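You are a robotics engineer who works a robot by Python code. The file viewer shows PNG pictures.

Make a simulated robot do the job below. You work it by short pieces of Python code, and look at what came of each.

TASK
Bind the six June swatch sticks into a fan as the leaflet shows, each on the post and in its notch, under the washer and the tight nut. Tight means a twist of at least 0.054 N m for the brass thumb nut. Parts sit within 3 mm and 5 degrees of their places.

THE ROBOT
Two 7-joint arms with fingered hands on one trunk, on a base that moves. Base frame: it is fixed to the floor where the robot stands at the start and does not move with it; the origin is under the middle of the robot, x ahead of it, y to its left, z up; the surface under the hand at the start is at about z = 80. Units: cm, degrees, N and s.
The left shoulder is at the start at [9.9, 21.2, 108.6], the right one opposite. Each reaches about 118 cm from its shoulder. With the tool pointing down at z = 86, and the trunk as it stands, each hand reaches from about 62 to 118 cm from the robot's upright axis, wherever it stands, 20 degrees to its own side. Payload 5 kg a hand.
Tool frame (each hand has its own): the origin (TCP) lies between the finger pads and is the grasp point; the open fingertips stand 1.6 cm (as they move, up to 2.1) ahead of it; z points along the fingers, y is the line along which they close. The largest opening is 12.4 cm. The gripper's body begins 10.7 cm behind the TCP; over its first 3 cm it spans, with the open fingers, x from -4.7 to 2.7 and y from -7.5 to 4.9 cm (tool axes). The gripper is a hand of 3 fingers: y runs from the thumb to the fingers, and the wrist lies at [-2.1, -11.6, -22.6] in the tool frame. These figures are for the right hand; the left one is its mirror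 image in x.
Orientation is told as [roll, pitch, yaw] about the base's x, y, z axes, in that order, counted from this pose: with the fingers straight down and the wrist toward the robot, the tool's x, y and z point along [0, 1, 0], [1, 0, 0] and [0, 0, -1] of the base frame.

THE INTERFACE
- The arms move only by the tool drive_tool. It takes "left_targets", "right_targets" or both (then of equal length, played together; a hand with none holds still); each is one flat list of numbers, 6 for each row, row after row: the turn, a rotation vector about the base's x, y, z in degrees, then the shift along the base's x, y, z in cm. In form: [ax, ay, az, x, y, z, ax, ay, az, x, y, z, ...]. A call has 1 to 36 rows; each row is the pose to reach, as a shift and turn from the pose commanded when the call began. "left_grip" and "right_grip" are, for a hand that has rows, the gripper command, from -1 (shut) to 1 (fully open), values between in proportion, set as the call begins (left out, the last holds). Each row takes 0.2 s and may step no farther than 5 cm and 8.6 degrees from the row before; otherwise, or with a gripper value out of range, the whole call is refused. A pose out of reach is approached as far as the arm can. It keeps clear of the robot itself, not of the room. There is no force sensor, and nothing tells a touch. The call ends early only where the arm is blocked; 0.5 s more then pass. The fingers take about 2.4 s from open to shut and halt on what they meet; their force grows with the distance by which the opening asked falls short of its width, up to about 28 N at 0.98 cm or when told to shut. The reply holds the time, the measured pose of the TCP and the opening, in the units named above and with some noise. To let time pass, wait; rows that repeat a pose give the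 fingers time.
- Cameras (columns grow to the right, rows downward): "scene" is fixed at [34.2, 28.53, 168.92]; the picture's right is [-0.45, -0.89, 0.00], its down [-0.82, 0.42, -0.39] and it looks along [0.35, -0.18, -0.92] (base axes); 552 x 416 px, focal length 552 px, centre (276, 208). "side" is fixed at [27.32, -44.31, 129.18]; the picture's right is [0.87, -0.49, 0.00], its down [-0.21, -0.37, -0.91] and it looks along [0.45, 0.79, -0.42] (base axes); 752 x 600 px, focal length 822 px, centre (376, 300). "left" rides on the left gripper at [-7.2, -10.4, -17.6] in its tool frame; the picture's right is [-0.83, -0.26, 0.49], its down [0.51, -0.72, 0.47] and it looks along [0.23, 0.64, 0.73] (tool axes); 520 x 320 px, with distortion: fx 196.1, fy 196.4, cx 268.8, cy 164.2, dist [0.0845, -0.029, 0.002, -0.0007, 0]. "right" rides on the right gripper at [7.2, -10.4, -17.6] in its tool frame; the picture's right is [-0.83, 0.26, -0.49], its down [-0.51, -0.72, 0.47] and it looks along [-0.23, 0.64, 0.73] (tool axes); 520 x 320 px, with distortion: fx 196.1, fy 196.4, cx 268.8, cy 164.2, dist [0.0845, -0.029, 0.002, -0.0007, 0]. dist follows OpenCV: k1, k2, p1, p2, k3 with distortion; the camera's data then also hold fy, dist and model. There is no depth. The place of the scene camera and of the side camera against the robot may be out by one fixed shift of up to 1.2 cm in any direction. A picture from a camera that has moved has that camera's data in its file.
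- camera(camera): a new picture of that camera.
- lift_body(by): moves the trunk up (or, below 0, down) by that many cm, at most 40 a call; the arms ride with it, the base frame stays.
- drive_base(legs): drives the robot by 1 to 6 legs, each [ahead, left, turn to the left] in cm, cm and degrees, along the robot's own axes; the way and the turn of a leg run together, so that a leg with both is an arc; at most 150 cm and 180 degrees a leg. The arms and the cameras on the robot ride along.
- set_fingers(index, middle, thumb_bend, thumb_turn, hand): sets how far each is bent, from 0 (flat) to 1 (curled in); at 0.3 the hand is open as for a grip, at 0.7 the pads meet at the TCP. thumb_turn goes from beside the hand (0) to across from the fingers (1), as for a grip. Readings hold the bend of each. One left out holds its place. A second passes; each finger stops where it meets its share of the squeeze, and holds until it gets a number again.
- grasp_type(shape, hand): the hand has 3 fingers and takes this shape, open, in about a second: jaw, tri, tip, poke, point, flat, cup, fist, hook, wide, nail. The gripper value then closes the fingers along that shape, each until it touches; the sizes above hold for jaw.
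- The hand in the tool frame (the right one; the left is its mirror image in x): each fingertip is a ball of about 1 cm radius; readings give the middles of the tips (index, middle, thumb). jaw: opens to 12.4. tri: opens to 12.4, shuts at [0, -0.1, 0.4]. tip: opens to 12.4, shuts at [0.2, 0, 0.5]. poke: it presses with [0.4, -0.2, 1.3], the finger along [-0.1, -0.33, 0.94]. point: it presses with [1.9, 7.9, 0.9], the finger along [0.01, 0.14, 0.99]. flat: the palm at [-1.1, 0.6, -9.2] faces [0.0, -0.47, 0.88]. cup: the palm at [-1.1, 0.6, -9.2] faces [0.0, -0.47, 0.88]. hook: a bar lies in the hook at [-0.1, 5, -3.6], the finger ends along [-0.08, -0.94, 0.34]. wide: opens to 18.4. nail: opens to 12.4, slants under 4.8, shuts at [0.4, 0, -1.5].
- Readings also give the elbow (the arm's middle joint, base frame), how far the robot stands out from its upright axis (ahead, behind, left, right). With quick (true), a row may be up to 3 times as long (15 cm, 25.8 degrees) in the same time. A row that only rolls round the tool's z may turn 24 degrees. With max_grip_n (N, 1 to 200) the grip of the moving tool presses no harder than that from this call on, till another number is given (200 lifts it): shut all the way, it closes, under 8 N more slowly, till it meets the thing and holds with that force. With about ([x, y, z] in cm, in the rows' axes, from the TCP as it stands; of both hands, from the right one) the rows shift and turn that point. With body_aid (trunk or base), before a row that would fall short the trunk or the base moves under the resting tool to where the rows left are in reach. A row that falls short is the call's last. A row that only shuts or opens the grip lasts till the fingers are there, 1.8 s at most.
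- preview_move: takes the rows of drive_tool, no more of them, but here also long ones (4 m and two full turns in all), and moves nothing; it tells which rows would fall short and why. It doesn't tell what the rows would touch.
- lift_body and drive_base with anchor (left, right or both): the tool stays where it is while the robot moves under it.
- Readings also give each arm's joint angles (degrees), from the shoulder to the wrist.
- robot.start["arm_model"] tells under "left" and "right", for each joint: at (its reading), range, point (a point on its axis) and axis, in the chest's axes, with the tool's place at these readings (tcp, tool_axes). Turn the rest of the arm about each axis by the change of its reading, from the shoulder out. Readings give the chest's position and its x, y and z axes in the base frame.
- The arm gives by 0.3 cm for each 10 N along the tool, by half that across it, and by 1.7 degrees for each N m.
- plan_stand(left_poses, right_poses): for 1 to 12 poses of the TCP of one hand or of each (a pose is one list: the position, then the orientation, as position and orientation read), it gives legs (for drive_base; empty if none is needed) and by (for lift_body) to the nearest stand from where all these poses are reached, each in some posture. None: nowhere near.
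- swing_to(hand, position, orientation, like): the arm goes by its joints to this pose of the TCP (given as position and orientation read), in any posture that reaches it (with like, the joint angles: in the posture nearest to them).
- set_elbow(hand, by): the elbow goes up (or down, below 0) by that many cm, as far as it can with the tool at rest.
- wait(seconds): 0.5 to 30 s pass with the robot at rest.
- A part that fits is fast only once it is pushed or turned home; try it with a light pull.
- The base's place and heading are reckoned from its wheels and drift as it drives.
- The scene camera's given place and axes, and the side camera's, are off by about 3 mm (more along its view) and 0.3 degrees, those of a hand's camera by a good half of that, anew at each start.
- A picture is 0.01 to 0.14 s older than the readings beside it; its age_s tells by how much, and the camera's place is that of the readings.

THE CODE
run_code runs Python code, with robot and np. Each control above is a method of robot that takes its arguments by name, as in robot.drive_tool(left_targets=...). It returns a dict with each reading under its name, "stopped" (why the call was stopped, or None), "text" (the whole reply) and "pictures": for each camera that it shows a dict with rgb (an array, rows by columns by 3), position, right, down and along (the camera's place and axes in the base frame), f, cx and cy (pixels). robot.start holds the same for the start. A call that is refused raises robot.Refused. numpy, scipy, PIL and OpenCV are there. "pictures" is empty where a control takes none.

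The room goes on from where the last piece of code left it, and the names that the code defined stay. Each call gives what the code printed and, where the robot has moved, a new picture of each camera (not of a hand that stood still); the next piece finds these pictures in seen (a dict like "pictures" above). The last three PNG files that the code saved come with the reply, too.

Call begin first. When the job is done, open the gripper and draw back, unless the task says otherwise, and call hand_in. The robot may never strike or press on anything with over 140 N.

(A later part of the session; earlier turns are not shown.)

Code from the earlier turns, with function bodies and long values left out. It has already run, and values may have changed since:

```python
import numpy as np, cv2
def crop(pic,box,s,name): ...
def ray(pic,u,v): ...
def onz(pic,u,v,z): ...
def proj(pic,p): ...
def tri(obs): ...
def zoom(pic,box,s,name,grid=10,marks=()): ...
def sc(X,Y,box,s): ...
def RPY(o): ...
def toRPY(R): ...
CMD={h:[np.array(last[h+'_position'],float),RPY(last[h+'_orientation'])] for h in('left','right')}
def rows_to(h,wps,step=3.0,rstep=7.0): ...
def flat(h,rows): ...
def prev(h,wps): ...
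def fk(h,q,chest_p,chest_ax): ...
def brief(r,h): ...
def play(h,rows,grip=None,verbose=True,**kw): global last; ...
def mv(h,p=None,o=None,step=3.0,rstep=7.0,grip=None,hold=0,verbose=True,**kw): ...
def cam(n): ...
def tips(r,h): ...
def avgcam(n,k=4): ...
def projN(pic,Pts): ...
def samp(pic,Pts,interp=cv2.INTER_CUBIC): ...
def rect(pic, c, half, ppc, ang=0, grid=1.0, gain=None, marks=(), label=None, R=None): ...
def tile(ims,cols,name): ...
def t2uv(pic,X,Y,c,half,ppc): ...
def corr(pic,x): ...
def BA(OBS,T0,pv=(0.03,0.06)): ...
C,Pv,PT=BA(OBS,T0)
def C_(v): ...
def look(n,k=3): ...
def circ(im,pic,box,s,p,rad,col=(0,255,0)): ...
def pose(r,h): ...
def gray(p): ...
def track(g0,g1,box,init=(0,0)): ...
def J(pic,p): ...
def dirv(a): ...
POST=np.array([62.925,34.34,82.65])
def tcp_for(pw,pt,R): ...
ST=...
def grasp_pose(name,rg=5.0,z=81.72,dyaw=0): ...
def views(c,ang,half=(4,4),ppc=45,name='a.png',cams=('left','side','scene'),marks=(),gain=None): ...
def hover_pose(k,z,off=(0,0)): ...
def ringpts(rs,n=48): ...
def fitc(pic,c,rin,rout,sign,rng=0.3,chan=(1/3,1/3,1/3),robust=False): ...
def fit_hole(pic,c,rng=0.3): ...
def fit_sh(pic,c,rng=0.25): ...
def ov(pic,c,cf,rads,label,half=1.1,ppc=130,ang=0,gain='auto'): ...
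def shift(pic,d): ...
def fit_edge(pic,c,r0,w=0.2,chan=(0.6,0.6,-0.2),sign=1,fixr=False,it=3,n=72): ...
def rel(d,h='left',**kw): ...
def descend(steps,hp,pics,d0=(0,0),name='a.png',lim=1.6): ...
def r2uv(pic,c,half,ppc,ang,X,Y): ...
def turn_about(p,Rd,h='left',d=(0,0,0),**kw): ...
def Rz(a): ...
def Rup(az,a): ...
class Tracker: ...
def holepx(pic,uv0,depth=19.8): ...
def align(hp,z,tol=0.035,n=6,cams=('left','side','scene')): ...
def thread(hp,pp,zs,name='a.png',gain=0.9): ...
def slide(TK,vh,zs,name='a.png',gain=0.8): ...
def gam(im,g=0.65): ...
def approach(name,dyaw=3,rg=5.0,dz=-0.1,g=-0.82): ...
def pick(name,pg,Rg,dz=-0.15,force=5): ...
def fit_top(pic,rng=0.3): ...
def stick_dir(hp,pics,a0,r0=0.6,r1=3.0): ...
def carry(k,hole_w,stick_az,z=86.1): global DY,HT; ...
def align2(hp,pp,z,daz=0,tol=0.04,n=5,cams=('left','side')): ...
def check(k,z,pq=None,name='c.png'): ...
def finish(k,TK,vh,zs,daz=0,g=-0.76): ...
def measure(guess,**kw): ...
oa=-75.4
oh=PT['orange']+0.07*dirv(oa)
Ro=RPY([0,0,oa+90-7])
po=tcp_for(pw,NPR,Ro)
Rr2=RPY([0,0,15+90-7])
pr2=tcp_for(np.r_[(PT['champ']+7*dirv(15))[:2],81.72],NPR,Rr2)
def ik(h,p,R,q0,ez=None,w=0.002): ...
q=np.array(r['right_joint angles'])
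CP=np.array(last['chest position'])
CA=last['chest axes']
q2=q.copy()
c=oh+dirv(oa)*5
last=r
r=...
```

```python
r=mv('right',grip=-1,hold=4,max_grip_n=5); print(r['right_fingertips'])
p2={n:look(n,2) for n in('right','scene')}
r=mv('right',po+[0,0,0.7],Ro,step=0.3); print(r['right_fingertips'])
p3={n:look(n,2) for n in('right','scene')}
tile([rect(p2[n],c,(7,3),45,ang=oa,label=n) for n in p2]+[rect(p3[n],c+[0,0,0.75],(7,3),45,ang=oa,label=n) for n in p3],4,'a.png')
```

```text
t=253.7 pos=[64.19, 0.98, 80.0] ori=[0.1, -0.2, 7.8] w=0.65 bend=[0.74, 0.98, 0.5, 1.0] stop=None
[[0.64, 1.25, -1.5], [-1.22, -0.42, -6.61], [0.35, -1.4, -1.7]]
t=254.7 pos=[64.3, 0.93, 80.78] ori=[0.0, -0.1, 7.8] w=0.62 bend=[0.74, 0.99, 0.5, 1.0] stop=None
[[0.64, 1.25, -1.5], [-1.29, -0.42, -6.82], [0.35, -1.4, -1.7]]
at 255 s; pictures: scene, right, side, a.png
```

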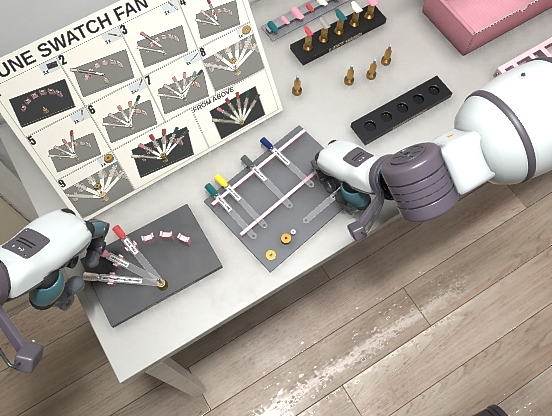

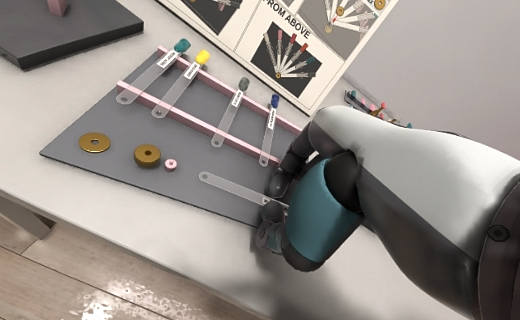

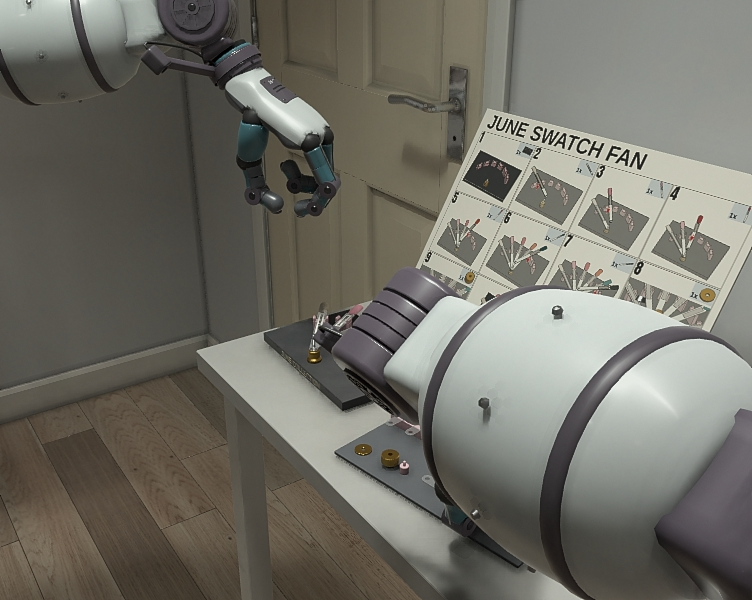

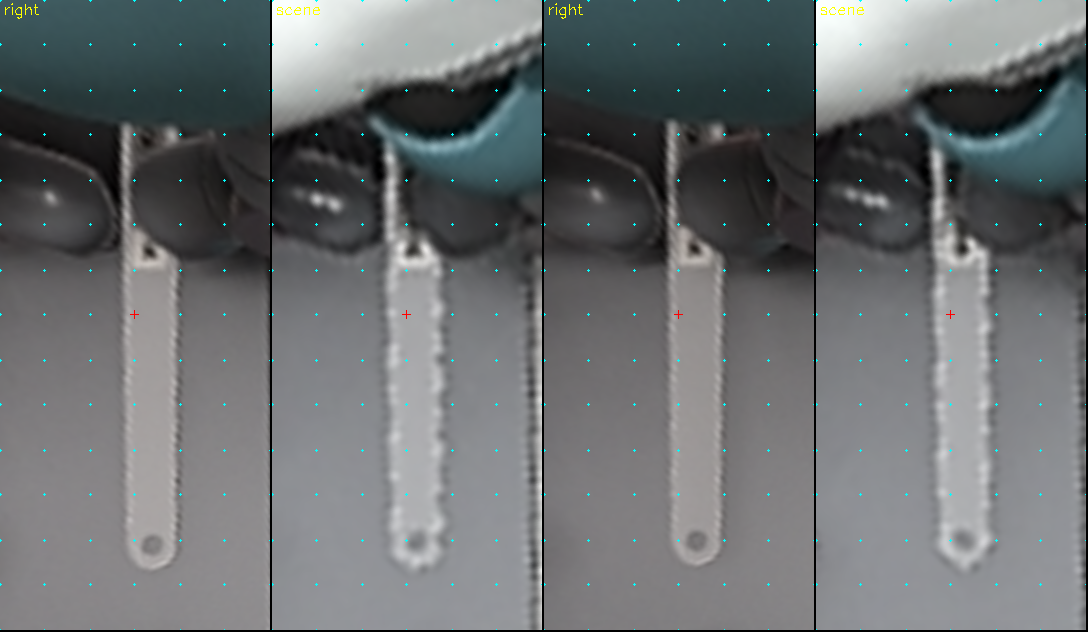

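```python
hw=oh+0.3*dirv(oa-90); hw[2]=81.47
p0,Ra=CMD['right']; HTR=Ra.T@(hw-p0); print(HTR)
tgt=PT['champ']+1.0*dirv(-75)-0.2*dirv(15); tgt[2]=81.92
Rr2=Rz(15-oa)@Ra; pr2=tcp_for(tgt,HTR,Rr2); print(pr2)
mv('right',np.r_[p0[:2],85],step=0.8,verbose=False)
mv('right',np.r_[pr2[:2],85],Rr2,step=1.5,rstep=5,verbose=False)
r=mv('right',pr2+[0,0,0.9],Rr2,step=0.8); print(r['right_elbow'],r['right_joint angles'])
pp=views(tgt+[0,0,0.9]+dirv(15)*5.5,15,half=(8.5,4.5),ppc=42,cams=('right','scene','side'))
```

```text
[ 7.473 -0.971 -0.69 ]
[75.357  2.568 81.231]
t=261.9 pos=[75.33, 2.74, 81.95] ori=[0.2, -0.1, 98.1] w=0.62 bend=[0.74, 0.99, 0.5, 1.0] stop=None
[52.06, -43.4, 106.04] [121.0, 32.1, -89.2, 88.8, 113.1, -61.6, -48.5]
at 262 s; pictures: scene, right, side, a.png
```

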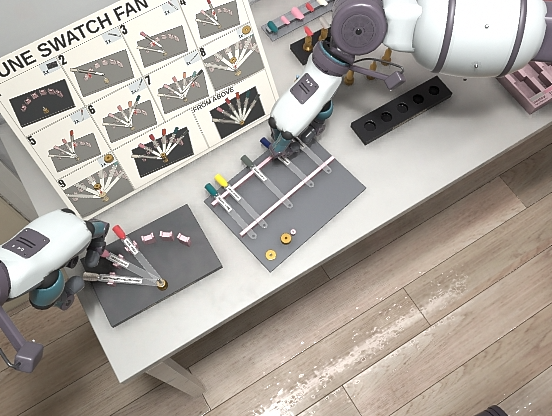

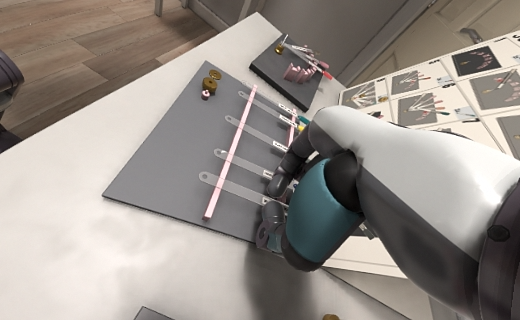

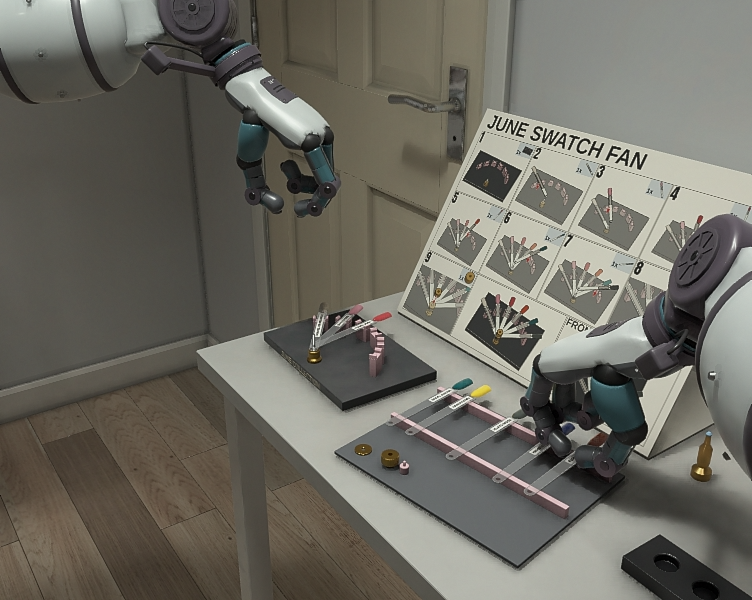

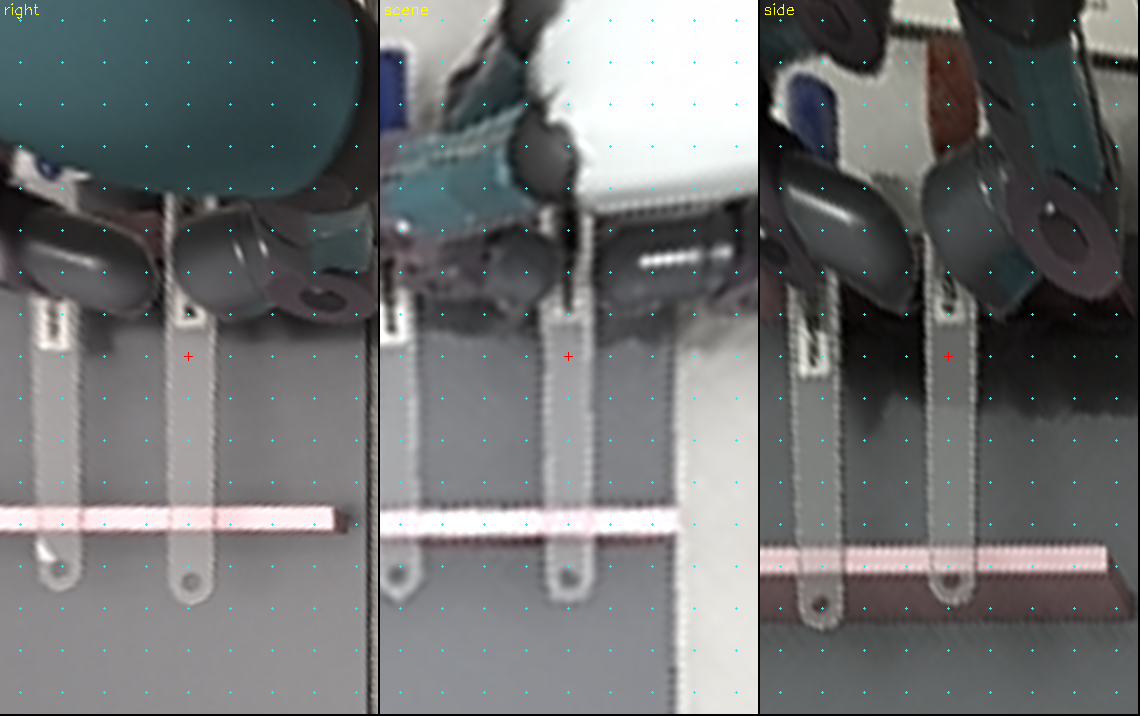

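```python
r=mv('right',pr2+[0,0,0.05],Rr2,step=0.25)
r=mv('right',grip=-0.74,hold=2)
mv('right',pr2+[0,0,1.2],Rr2,step=0.3,verbose=False)
mv('right',pr2+[0,0,6],Rr2,step=1.5,verbose=False)
mv('right',[72,-14,98],[0,0,70],verbose=False)
r=mv('right',[68,-32,106],[0,0,30]); print(r['right_elbow'])
pp=views(tgt+dirv(15)*5.5,15,half=(8.5,4.5),ppc=60,cams=('scene','side'))
h,q=fit_hole(pp['scene'],tgt,0.5); h2,q=fit_hole(pp['side'],tgt,0.5); print(h,h2); print(stick_dir(h,pp,15,r0=2.2,r1=6))
```

```text
t=263.0 pos=[75.28, 2.67, 81.31] ori=[0.2, -0.1, 98.0] w=0.62 bend=[0.74, 0.99, 0.5, 1.0] stop=None
t=264.6 pos=[75.29, 2.67, 81.34] ori=[0.2, -0.1, 98.0] w=1.66 bend=[0.73, 0.93, 0.5, 1.0] stop=None
t=270.9 pos=[68.14, -31.96, 106.13] ori=[0.3, -0.2, 29.8] w=1.62 bend=[0.73, 0.93, 0.5, 1.0] stop=None
[25.86, -65.9, 115.44]
[68.27  0.56 81.92] [68.27   0.568 81.92 ]
dir 15.6 pitch -0.9 {'scene': array([106.86,  16.  ,  -0.03]), 'side': array([102.35,  15.  ,   0.05])}
(np.float64(15.624615909161387), np.float64(-0.9056466665029461))
at 271 s; pictures: scene, right, side, a.png
```

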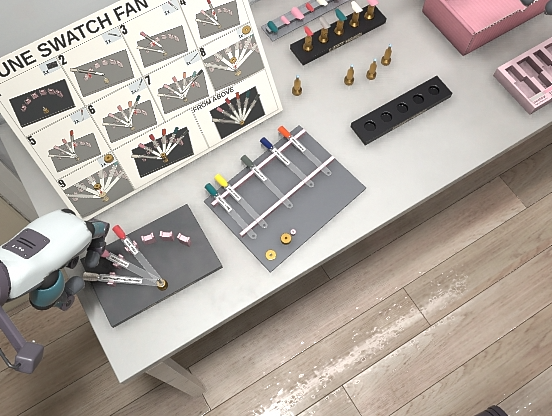

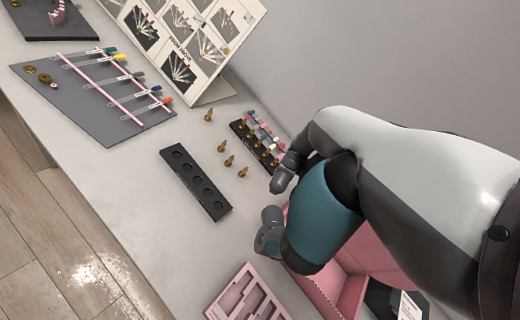

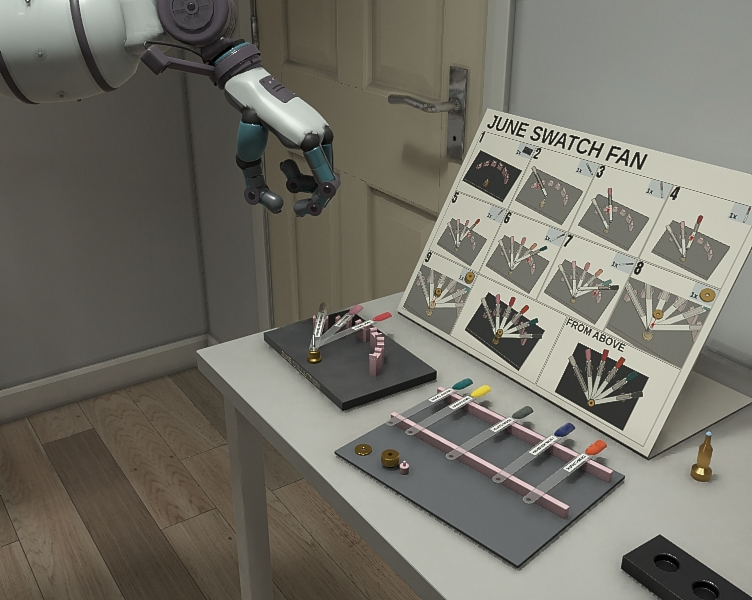

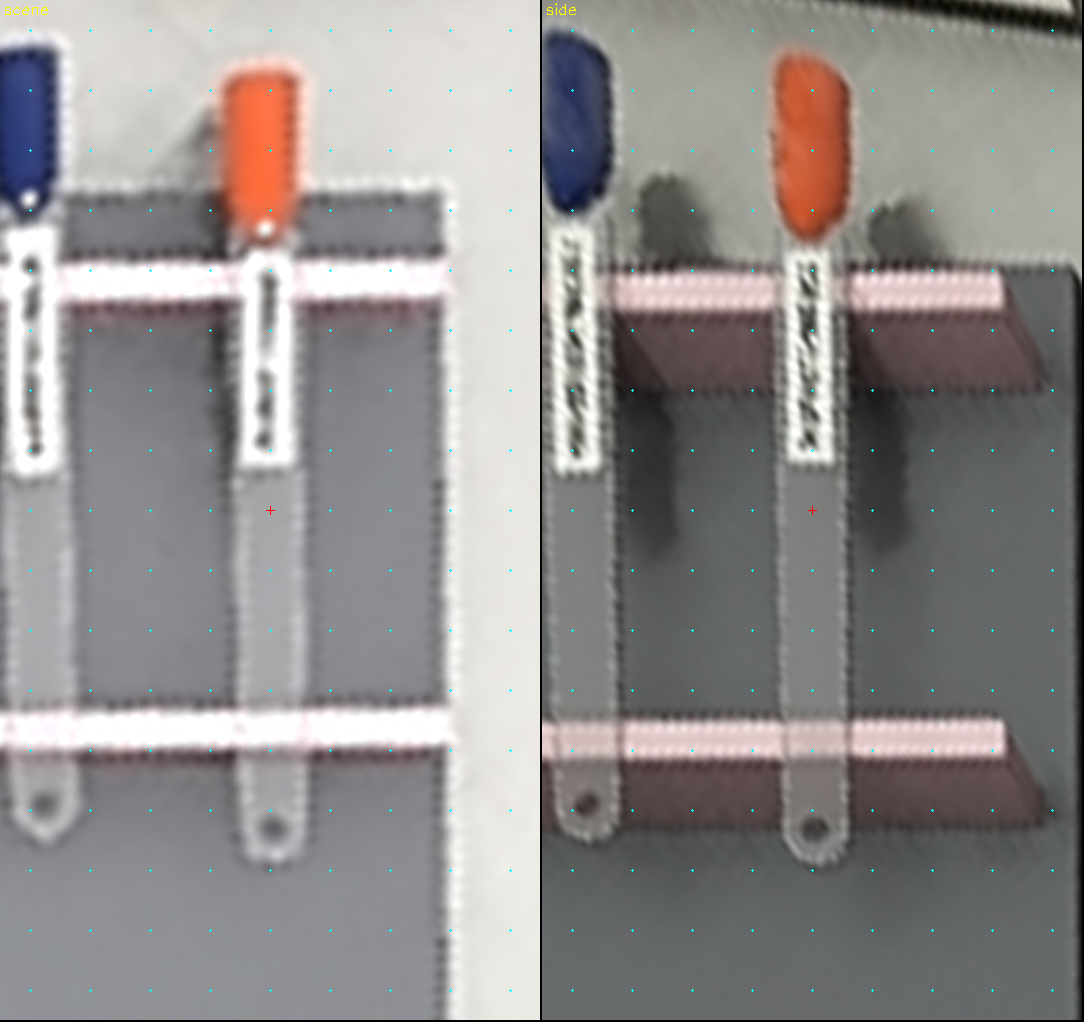

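```python
ST['orange']=(np.array([68.27,0.565,81.92]),15.7)
mv('left',[68,25,92],[0,0,-65],verbose=False)
pg,Rg=approach('orange',dyaw=5)
import shutil; shutil.copy('a.png','b.png')
p3=pick('orange',pg,Rg,dz=-0.06)
```

```text
t=277.3 pos=[73.72, 2.11, 81.95] ori=[0.0, 0.0, -69.1] w=1.06 bend=[0.73, 0.93, 0.5, 1.0] stop=None
[73.57   2.187 81.28 ] [[-0.46, 1.61, -1.36], [1.22, -0.44, -5.69], [-0.24, -1.63, -1.6]] [-45.2, 139.9, 69.7, 103.4, 101.4, -38.2, -11.9]
t=278.2 pos=[73.66, 2.09, 81.21] ori=[0.1, 0.0, -69.1] w=1.06 bend=[0.73, 0.93, 0.5, 1.0] stop=None
t=279.8 pos=[73.65, 2.09, 81.23] ori=[0.1, 0.0, -69.1] w=0.19 bend=[0.74, 0.99, 0.52, 1.0] stop=None
[[-0.58, 1.12, -1.43], [1.14, -0.46, -6.78], [-0.26, -1.29, -1.58]]
t=281.8 pos=[73.7, 2.17, 84.3] ori=[0.1, 0.0, -69.0] w=0.19 bend=[0.74, 0.99, 0.52, 1.0] stop=None
[[-0.58, 1.12, -1.43], [1.14, -0.46, -6.78], [-0.26, -1.29, -1.58]]
at 282 s; pictures: scene, left, side, b.png, a.png
```

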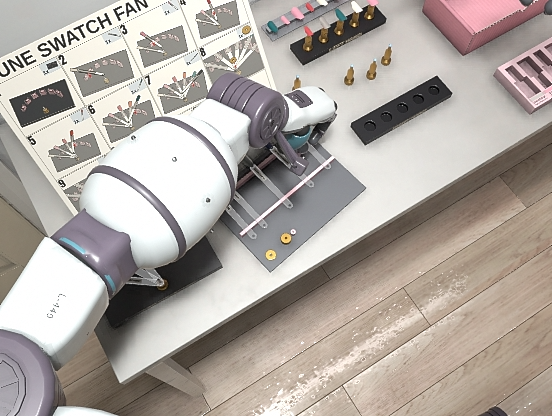

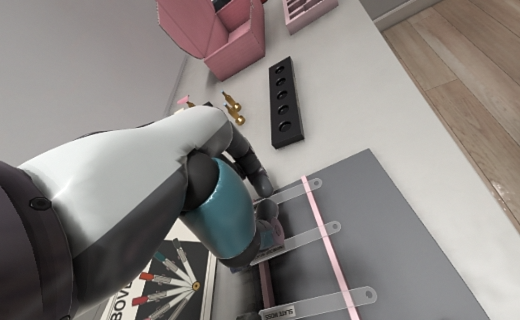

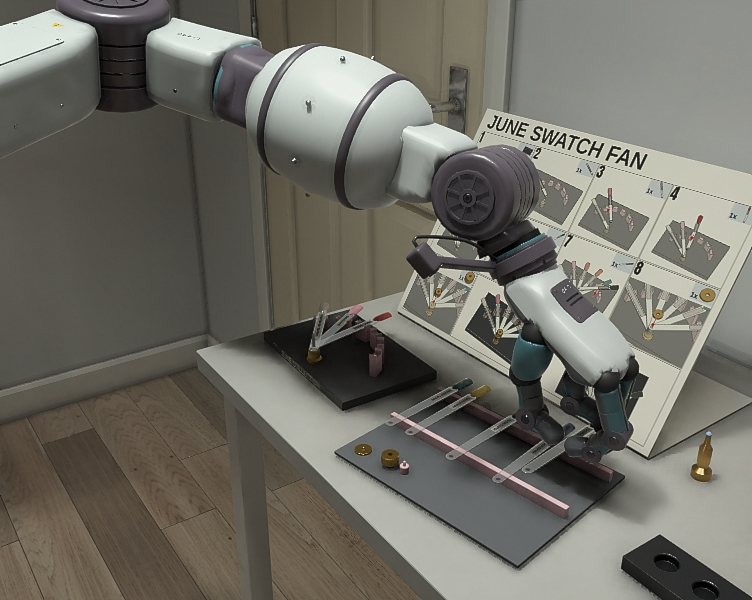

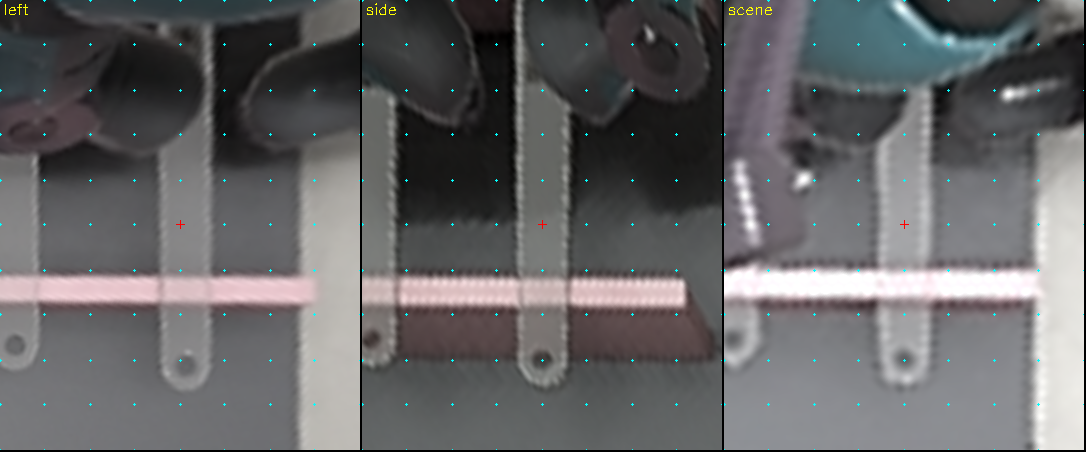

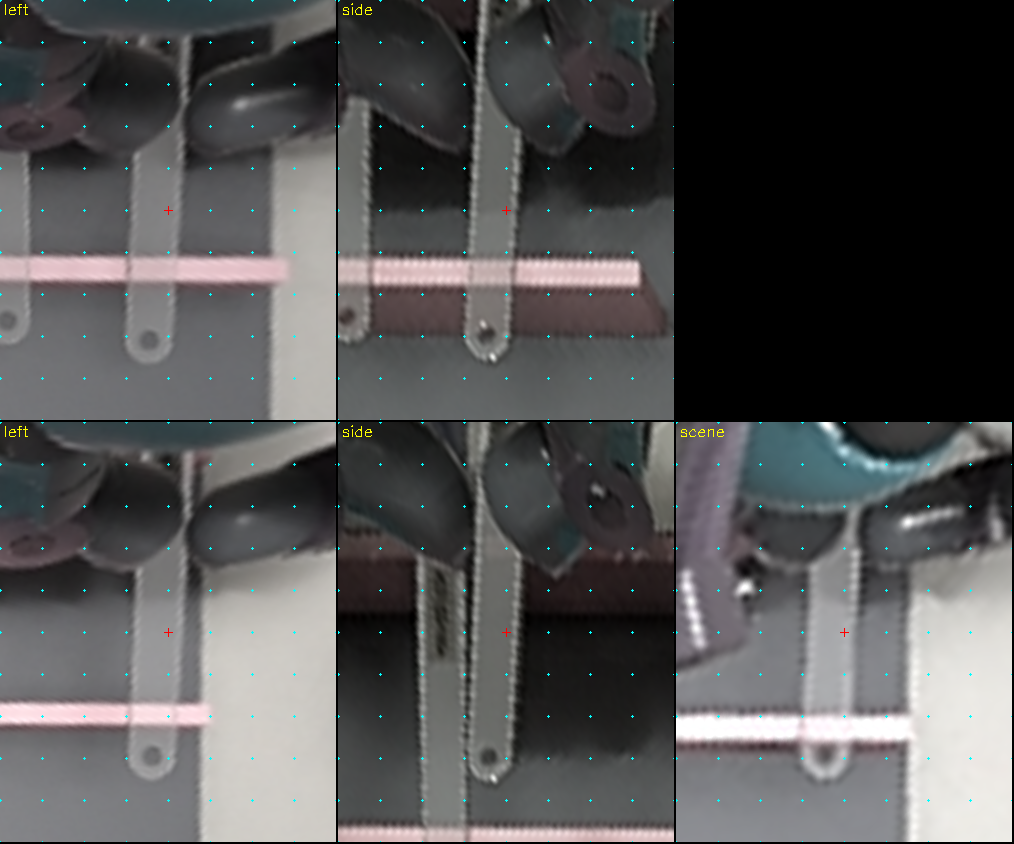

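```python
hw=ST['orange'][0]+0.42*dirv(105.7); hw[2]=85.0
hp,pp,az,el=carry(3,hw,13.5,z=86.5)
```

```text
HT [-5.494 -0.774 -0.72 ] DY 7.200000000000003
t=287.7 pos=[68.4, 33.54, 85.84] ori=[0.1, 0.0, -90.1] w=0.24 bend=[0.74, 1.0, 0.52, 1.0] stop=None
[-46.2, 112.1, 77.3, 98.8, 126.5, -67.7, -68.3]
left cam corr [-0.034  0.078  0.   ] 63.76
hole z 86.91 off [-0.071  0.625] res [-1.1  0.7 -1.1  0.   0.4 -0.2] leftpx [317.56 185.35] w 0.24 t 287.7
   on left ray [-0.193  0.623 86.911]
dir -7.5 pitch 6.4 {'left': array([107.11, -12.6 ,  -0.03]), 'side': array([21.36,  2.15,  0.07]), 'scene': array([19.08, -4.85, -0.08])}
at 288 s; pictures: scene, left, side, a.png, c.png
```

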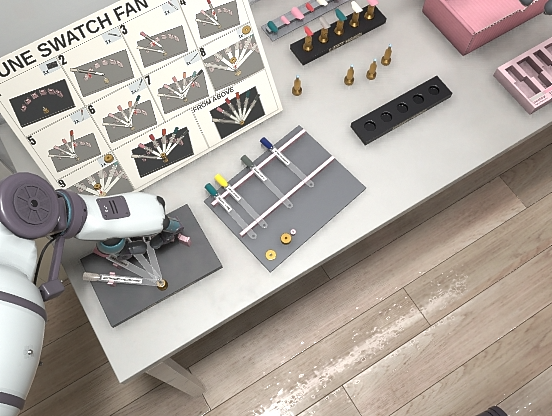

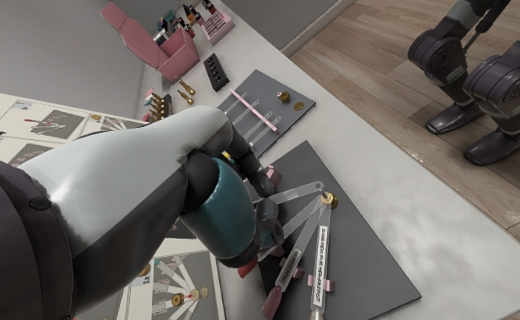

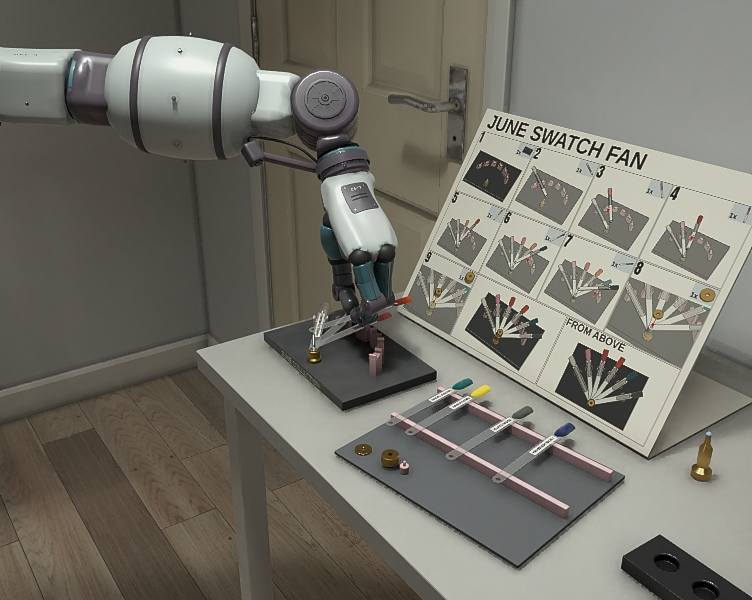

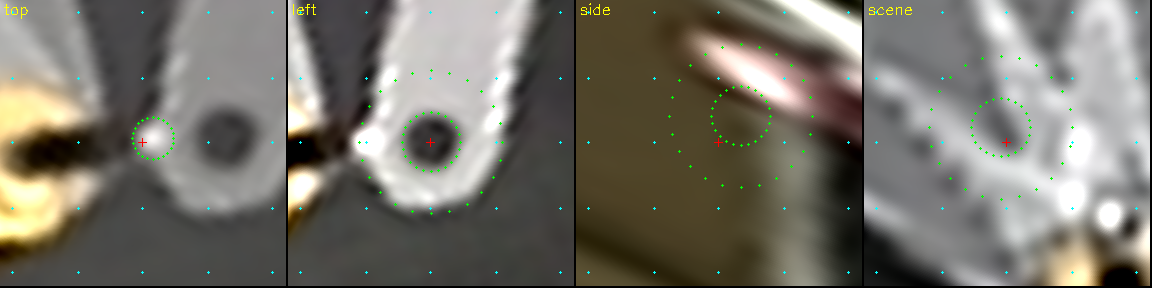

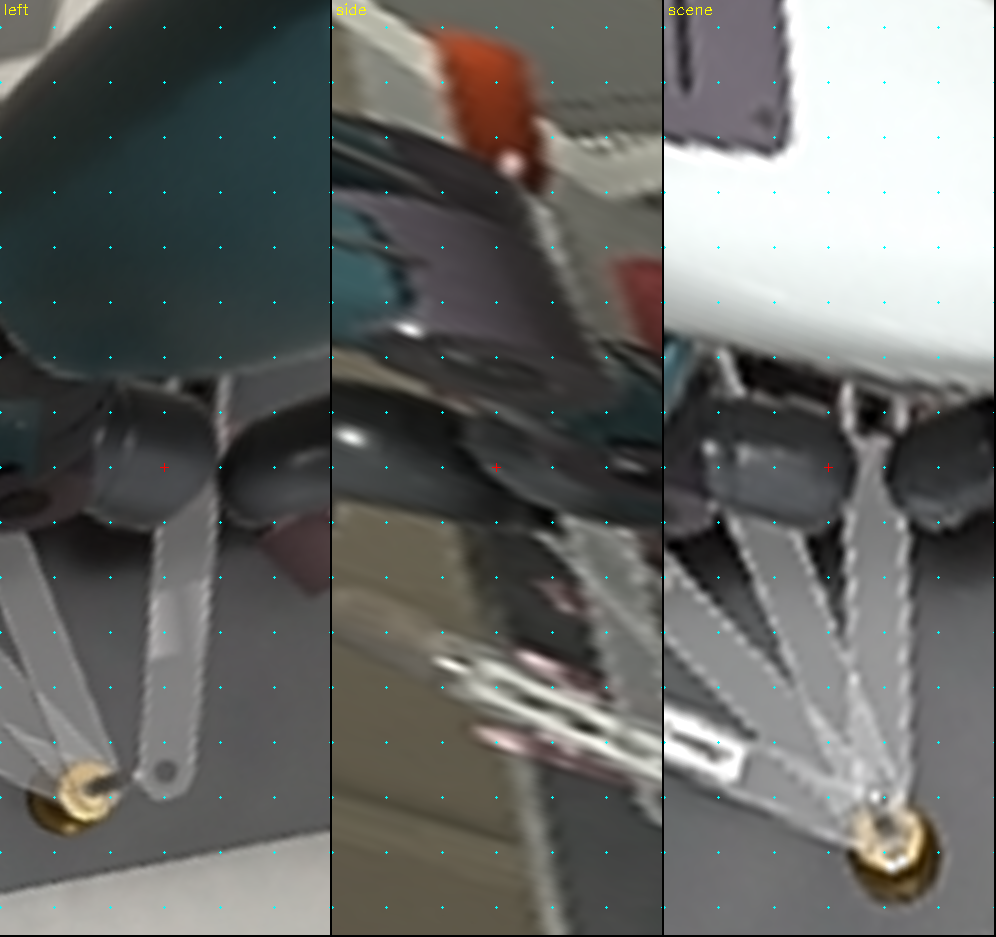

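```python
def remeasure(pp,uv,z,a):
    g=onz(pp['left'],*uv,z)
    hp,p2=measure(g,pics={n:pp[n] for n in('left','side')},cams=('left','side'),ref=None,rng=0.15,name='b.png')
    return hp,stick_dir2(hp,pp,a)
def stick_dir2(hp,pics,a0,r0=1.8,r1=4.0):
    rs=np.arange(r0,r1,0.15); best=None
    for el in np.arange(-12,14.1,1.0):
        for a in a0+np.arange(-8,8.01,0.5):
            d=dirv(a)*np.cos(np.radians(el))+[0,0,np.sin(np.radians(el))]
            Pn=hp+rs[None,:,None]*d+np.array([0.47,-0.47,0.68,-0.68])[:,None,None]*dirv(a+90)
            s=0
            for pic in pics.values():
                v=samp(pic,Pn).mean(2); s+=np.clip(v[0]-v[2],-20,45).mean()+np.clip(v[1]-v[3],-20,45).mean()
            if best is None or s>best[0]: best=(s,a,el)
    print('dir,pitch',np.round(best,1)); return best[1],best[2]
hp,(az,el)=remeasure(pp,(317.56,185.35),85.75,-7.6)
```

```text
hole z 85.61 off [-0.071 -0.115] res [-0.1  0.  -0.1  0. ] leftpx [317.53 185.26] w 0.24 t 287.7
   on left ray [-0.081 -0.109 85.614]
dir,pitch [241.3  -8.6   9. ]
at 288 s; pictures: b.png
```

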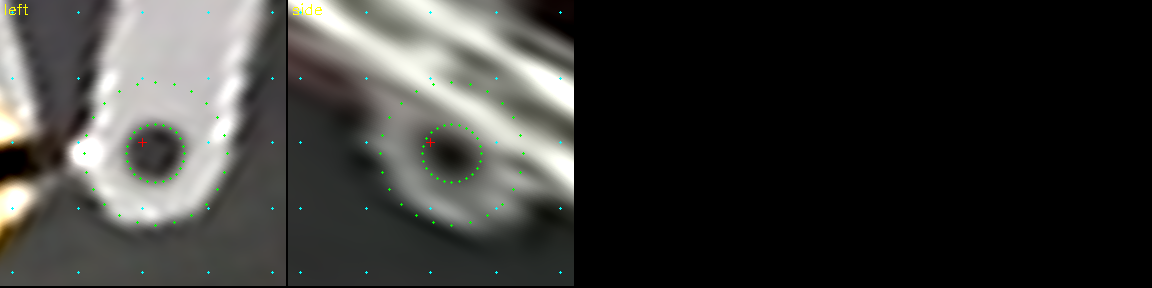

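```python
turn_about(hp,Rup(-7.6,-7)@Rz(1.0),d=[0.07,0.0,0.45],rstep=3)
hp,pp=measure(np.r_[POST[:2]+[0,-0.1],86.05],cams=('left','side'))
pp['scene']=look('scene'); az,el=stick_dir2(hp,pp,-7.6)
_=check(3,hp[2],pp)
```

```text
t=288.7 pos=[68.53, 33.53, 85.74] ori=[-6.9, 0.9, -89.5] w=0.27 bend=[0.74, 1.0, 0.52, 1.0] stop=None
left cam corr [0.102 0.038 0.   ] 125.75
hole z 86.16 off [ 0.057 -0.161] res [ 0. -0.  0. -0.] leftpx [317.33 184.99] w 0.27 t 288.7
   on left ray [ 0.063 -0.163 86.159]
dir,pitch [228.5  -7.1   2. ]
at 289 s; pictures: scene, left, side, a.png, c.png
```

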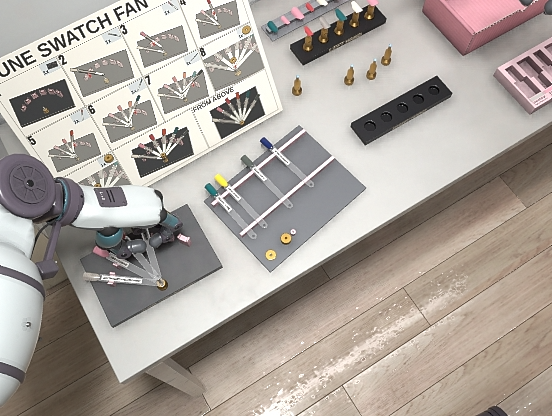

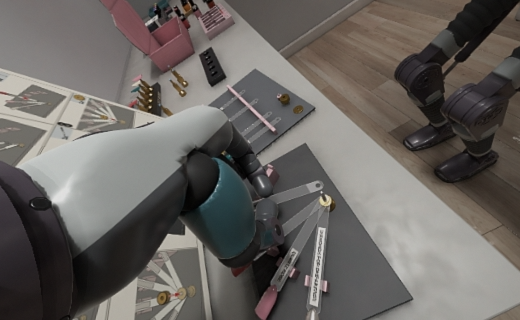

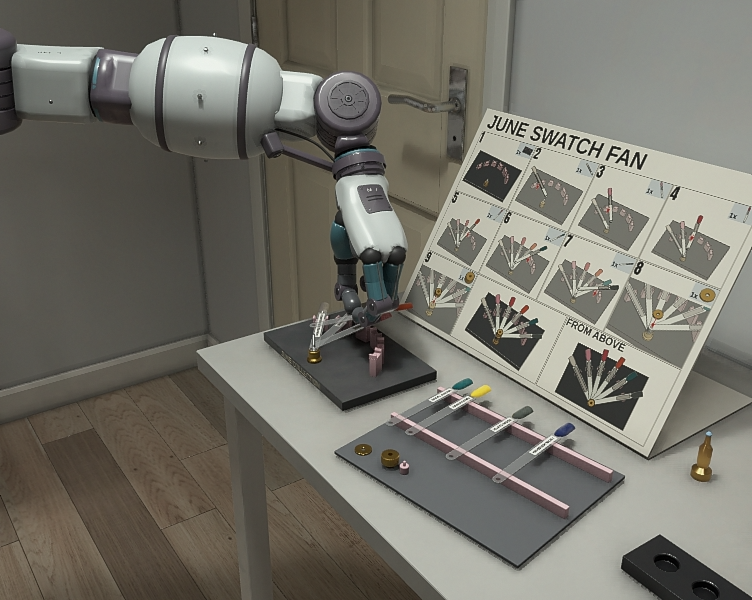

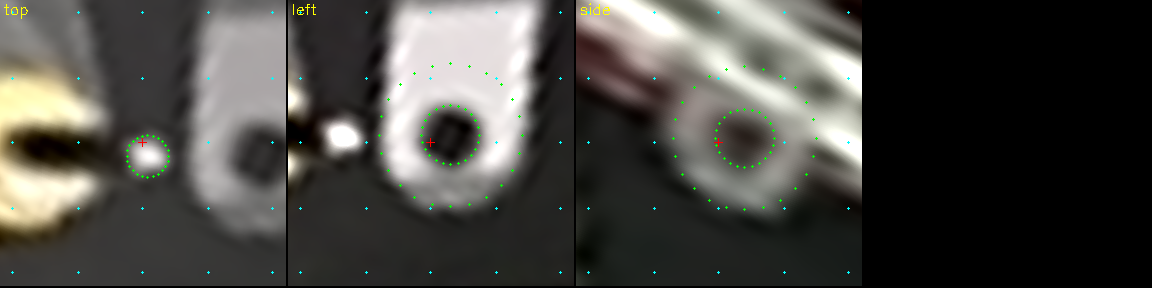

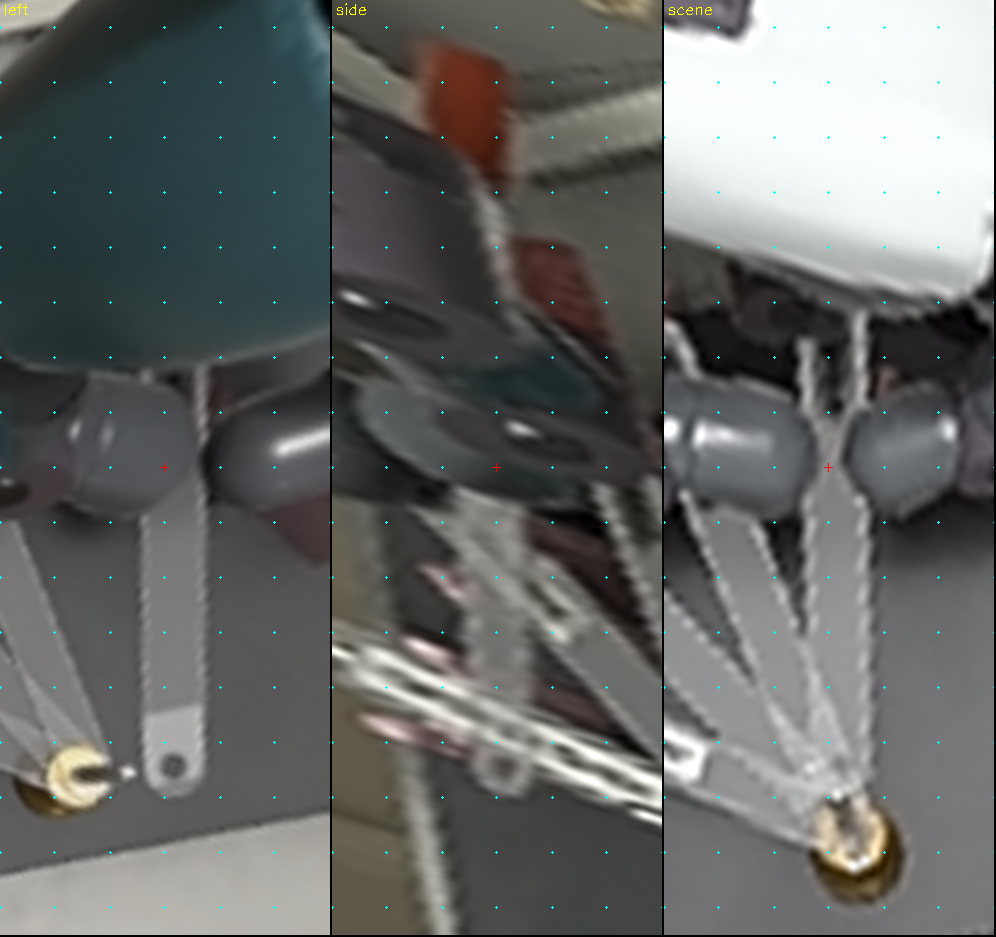

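```python
hp,pp=align2(hp,{n:pp[n] for n in('left','side')},85.45,daz=-0.7)
if np.linalg.norm(hp[:2]-POST[:2])<0.07 and abs(hp[2]-85.45)<0.2:
    vh,TK=thread(hp,pp,[85.2,85.0,84.85,84.7,84.5],'b.png',gain=0.8)
```

```text
virtual [ 0.028  0.054 85.432] (np.int64(50), 0.11)
hole z 85.44 off [0.021 0.041] res [ 0.1 -0.   0.1 -0. ] leftpx [317.17 184.85] w 0.27 t 289.5
   on left ray [ 0.035  0.039 85.436]
  virtual [-0.05  -0.002 85.411] (np.int64(50), 0.12)
hole z 85.42 off [-0.051  0.001] res [-0.  0. -0.  0.] leftpx [317.36 184.97] w 0.27 t 289.9
   on left ray [-0.053 -0.001 85.421]
  virtual [-0.044 -0.031 85.413] (np.int64(50), 0.1)
hole z 85.43 off [-0.038 -0.023] res [-0.1  0.  -0.1  0. ] leftpx [317.36 185.03] w 0.27 t 290.4
   on left ray [-0.04  -0.017 85.425]
  virtual [ 0.015  0.007 85.435] (np.int64(50), 0.12)
hole z 85.43 off [0.006 0.001] res [ 0. -0.  0. -0.] leftpx [317.34 184.93] w 0.27 t 290.9
   on left ray [ 0.02  -0.001 85.429]
virtual [ 0.023  0.031 85.244] (np.int64(48), 0.06) 0.27 291.5
virtual [ 0.059  0.02  84.973] (np.int64(48), 0.07) 0.27 292.1
virtual [ 0.03  -0.04  84.832] (np.int64(48), 0.08) 0.27 292.8
virtual [-0.032  0.06  84.751] (np.int64(48), 0.1) 0.25 293.4
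virtual [ 0.017  0.044 84.474] (np.int64(48), 0.11) 0.25 294.1
at 294 s; pictures: scene, left, side, a.png, b.png
```

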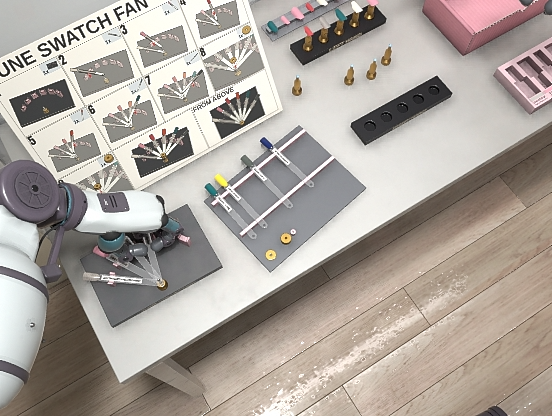

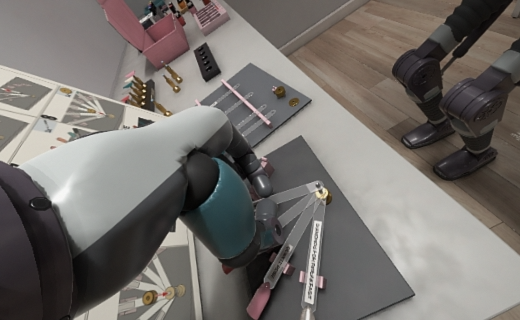

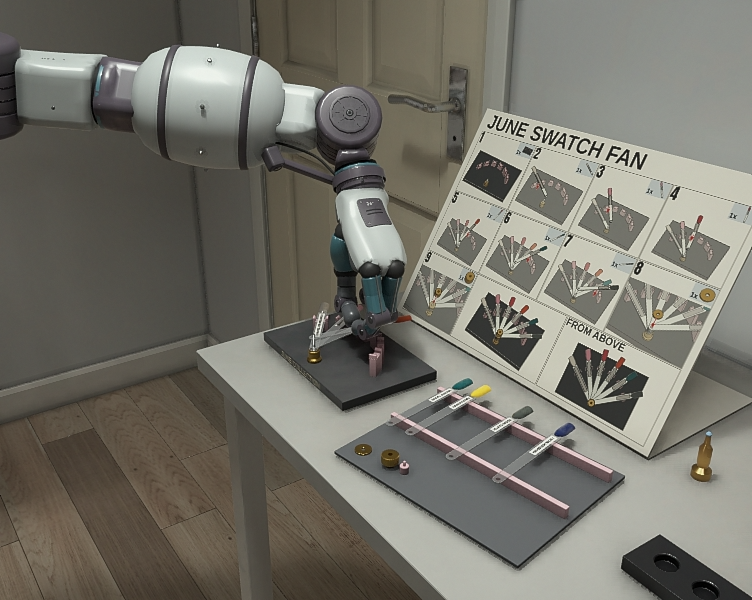

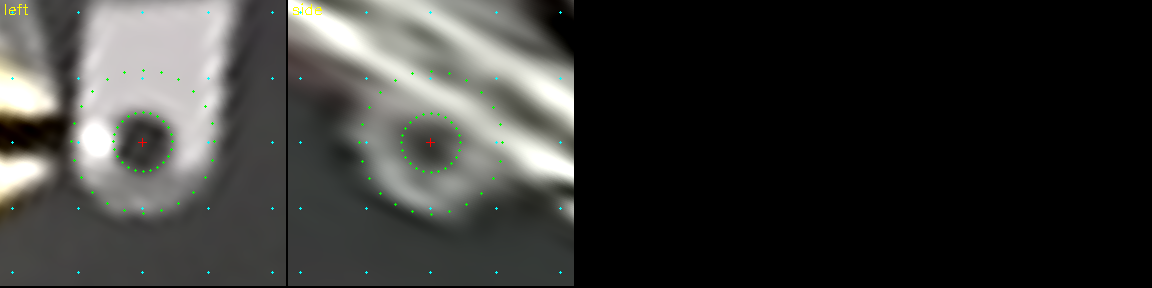

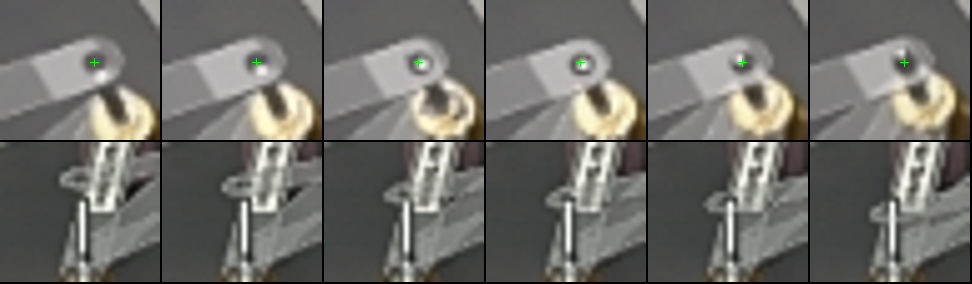

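```python
vh,pq=slide(TK,vh,[84.05])
pq=check(3,vh[2],pq); stick_dir2(np.r_[POST[:2],vh[2]],pq,-7.6,r0=2.6,r1=4.0)
```

```text
virtual [-0.042 -0.043 83.993] (np.int64(48), 0.16) 0.25 295.1
dir,pitch [223.9  -8.1   2. ]
at 295 s; pictures: scene, left, side, a.png, c.png
```

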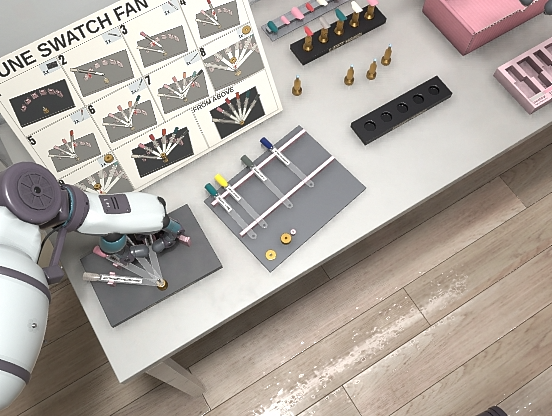

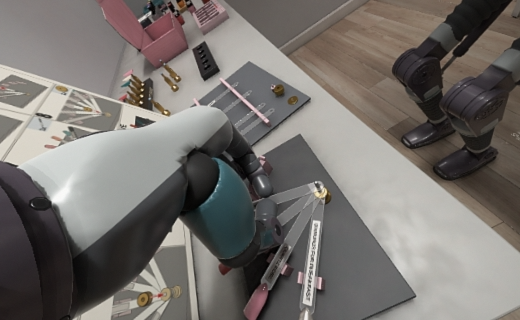

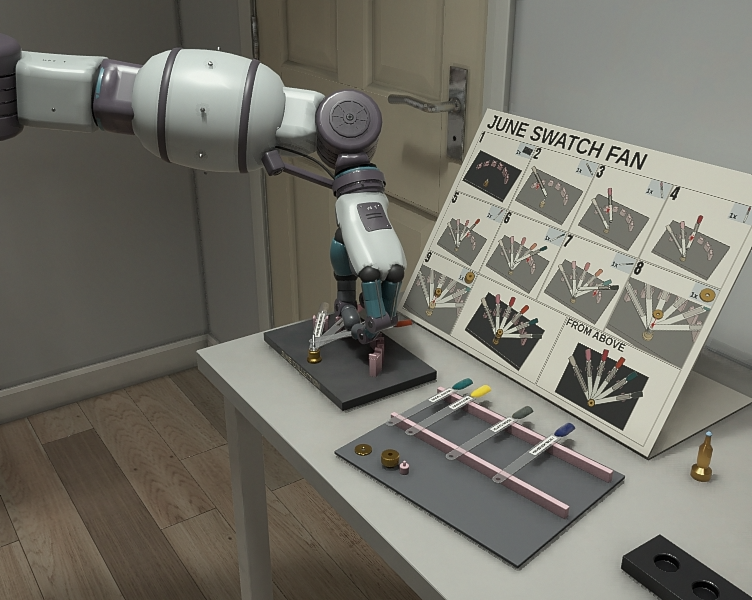

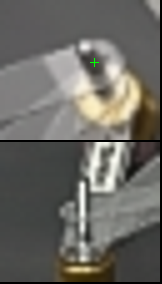

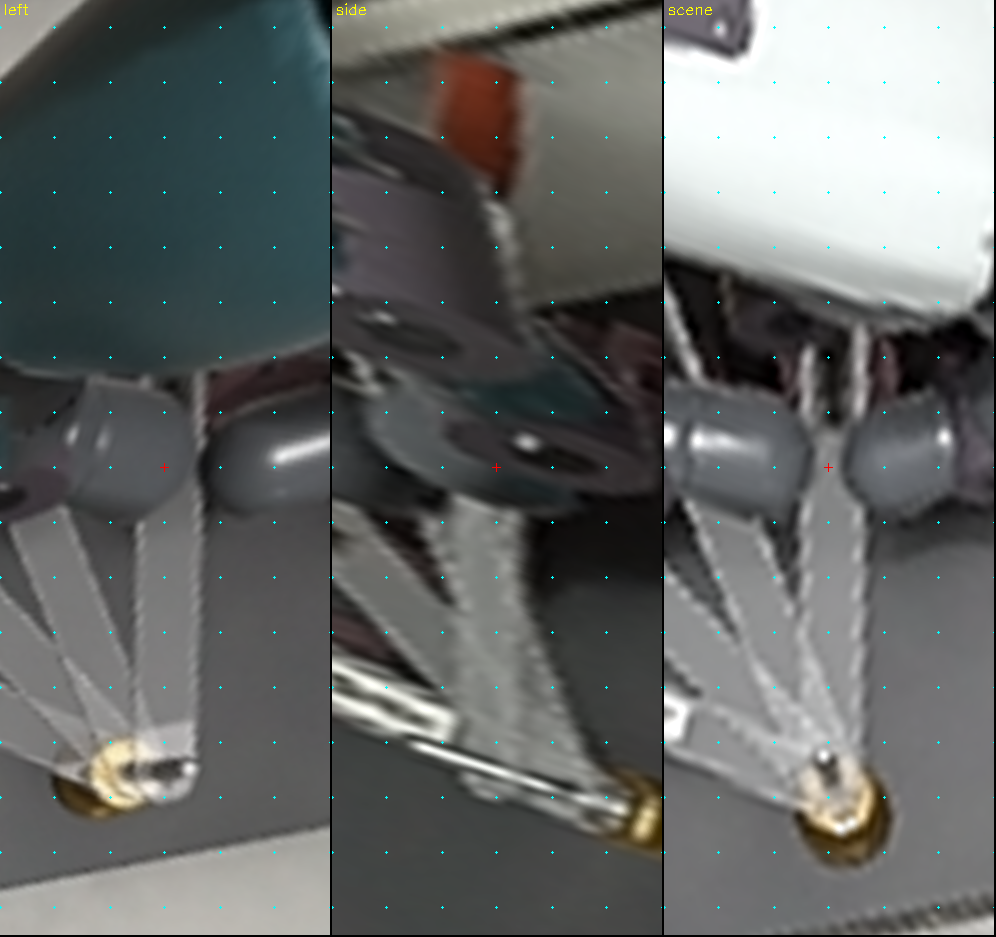

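```python
finish(3,TK,vh,[83.75,83.55],daz=0.6)
```

```text
virtual [ 0.008 -0.007 83.805] (np.int64(48), 0.2) 0.25 296.4
virtual [-0.014 -0.026 83.566] (np.int64(48), 0.18) 0.25 297.1
t=298.7 pos=[68.19, 33.71, 83.01] ori=[-6.9, 1.0, -89.7] w=1.44 bend=[0.73, 0.93, 0.5, 1.0] stop=None
t=301.0 pos=[68.27, 33.66, 87.96] ori=[-6.7, 1.0, -89.6] w=1.45 bend=[0.73, 0.93, 0.5, 1.0] stop=None
at 301 s; pictures: scene, left, side, a.png, c.png, b.png
```

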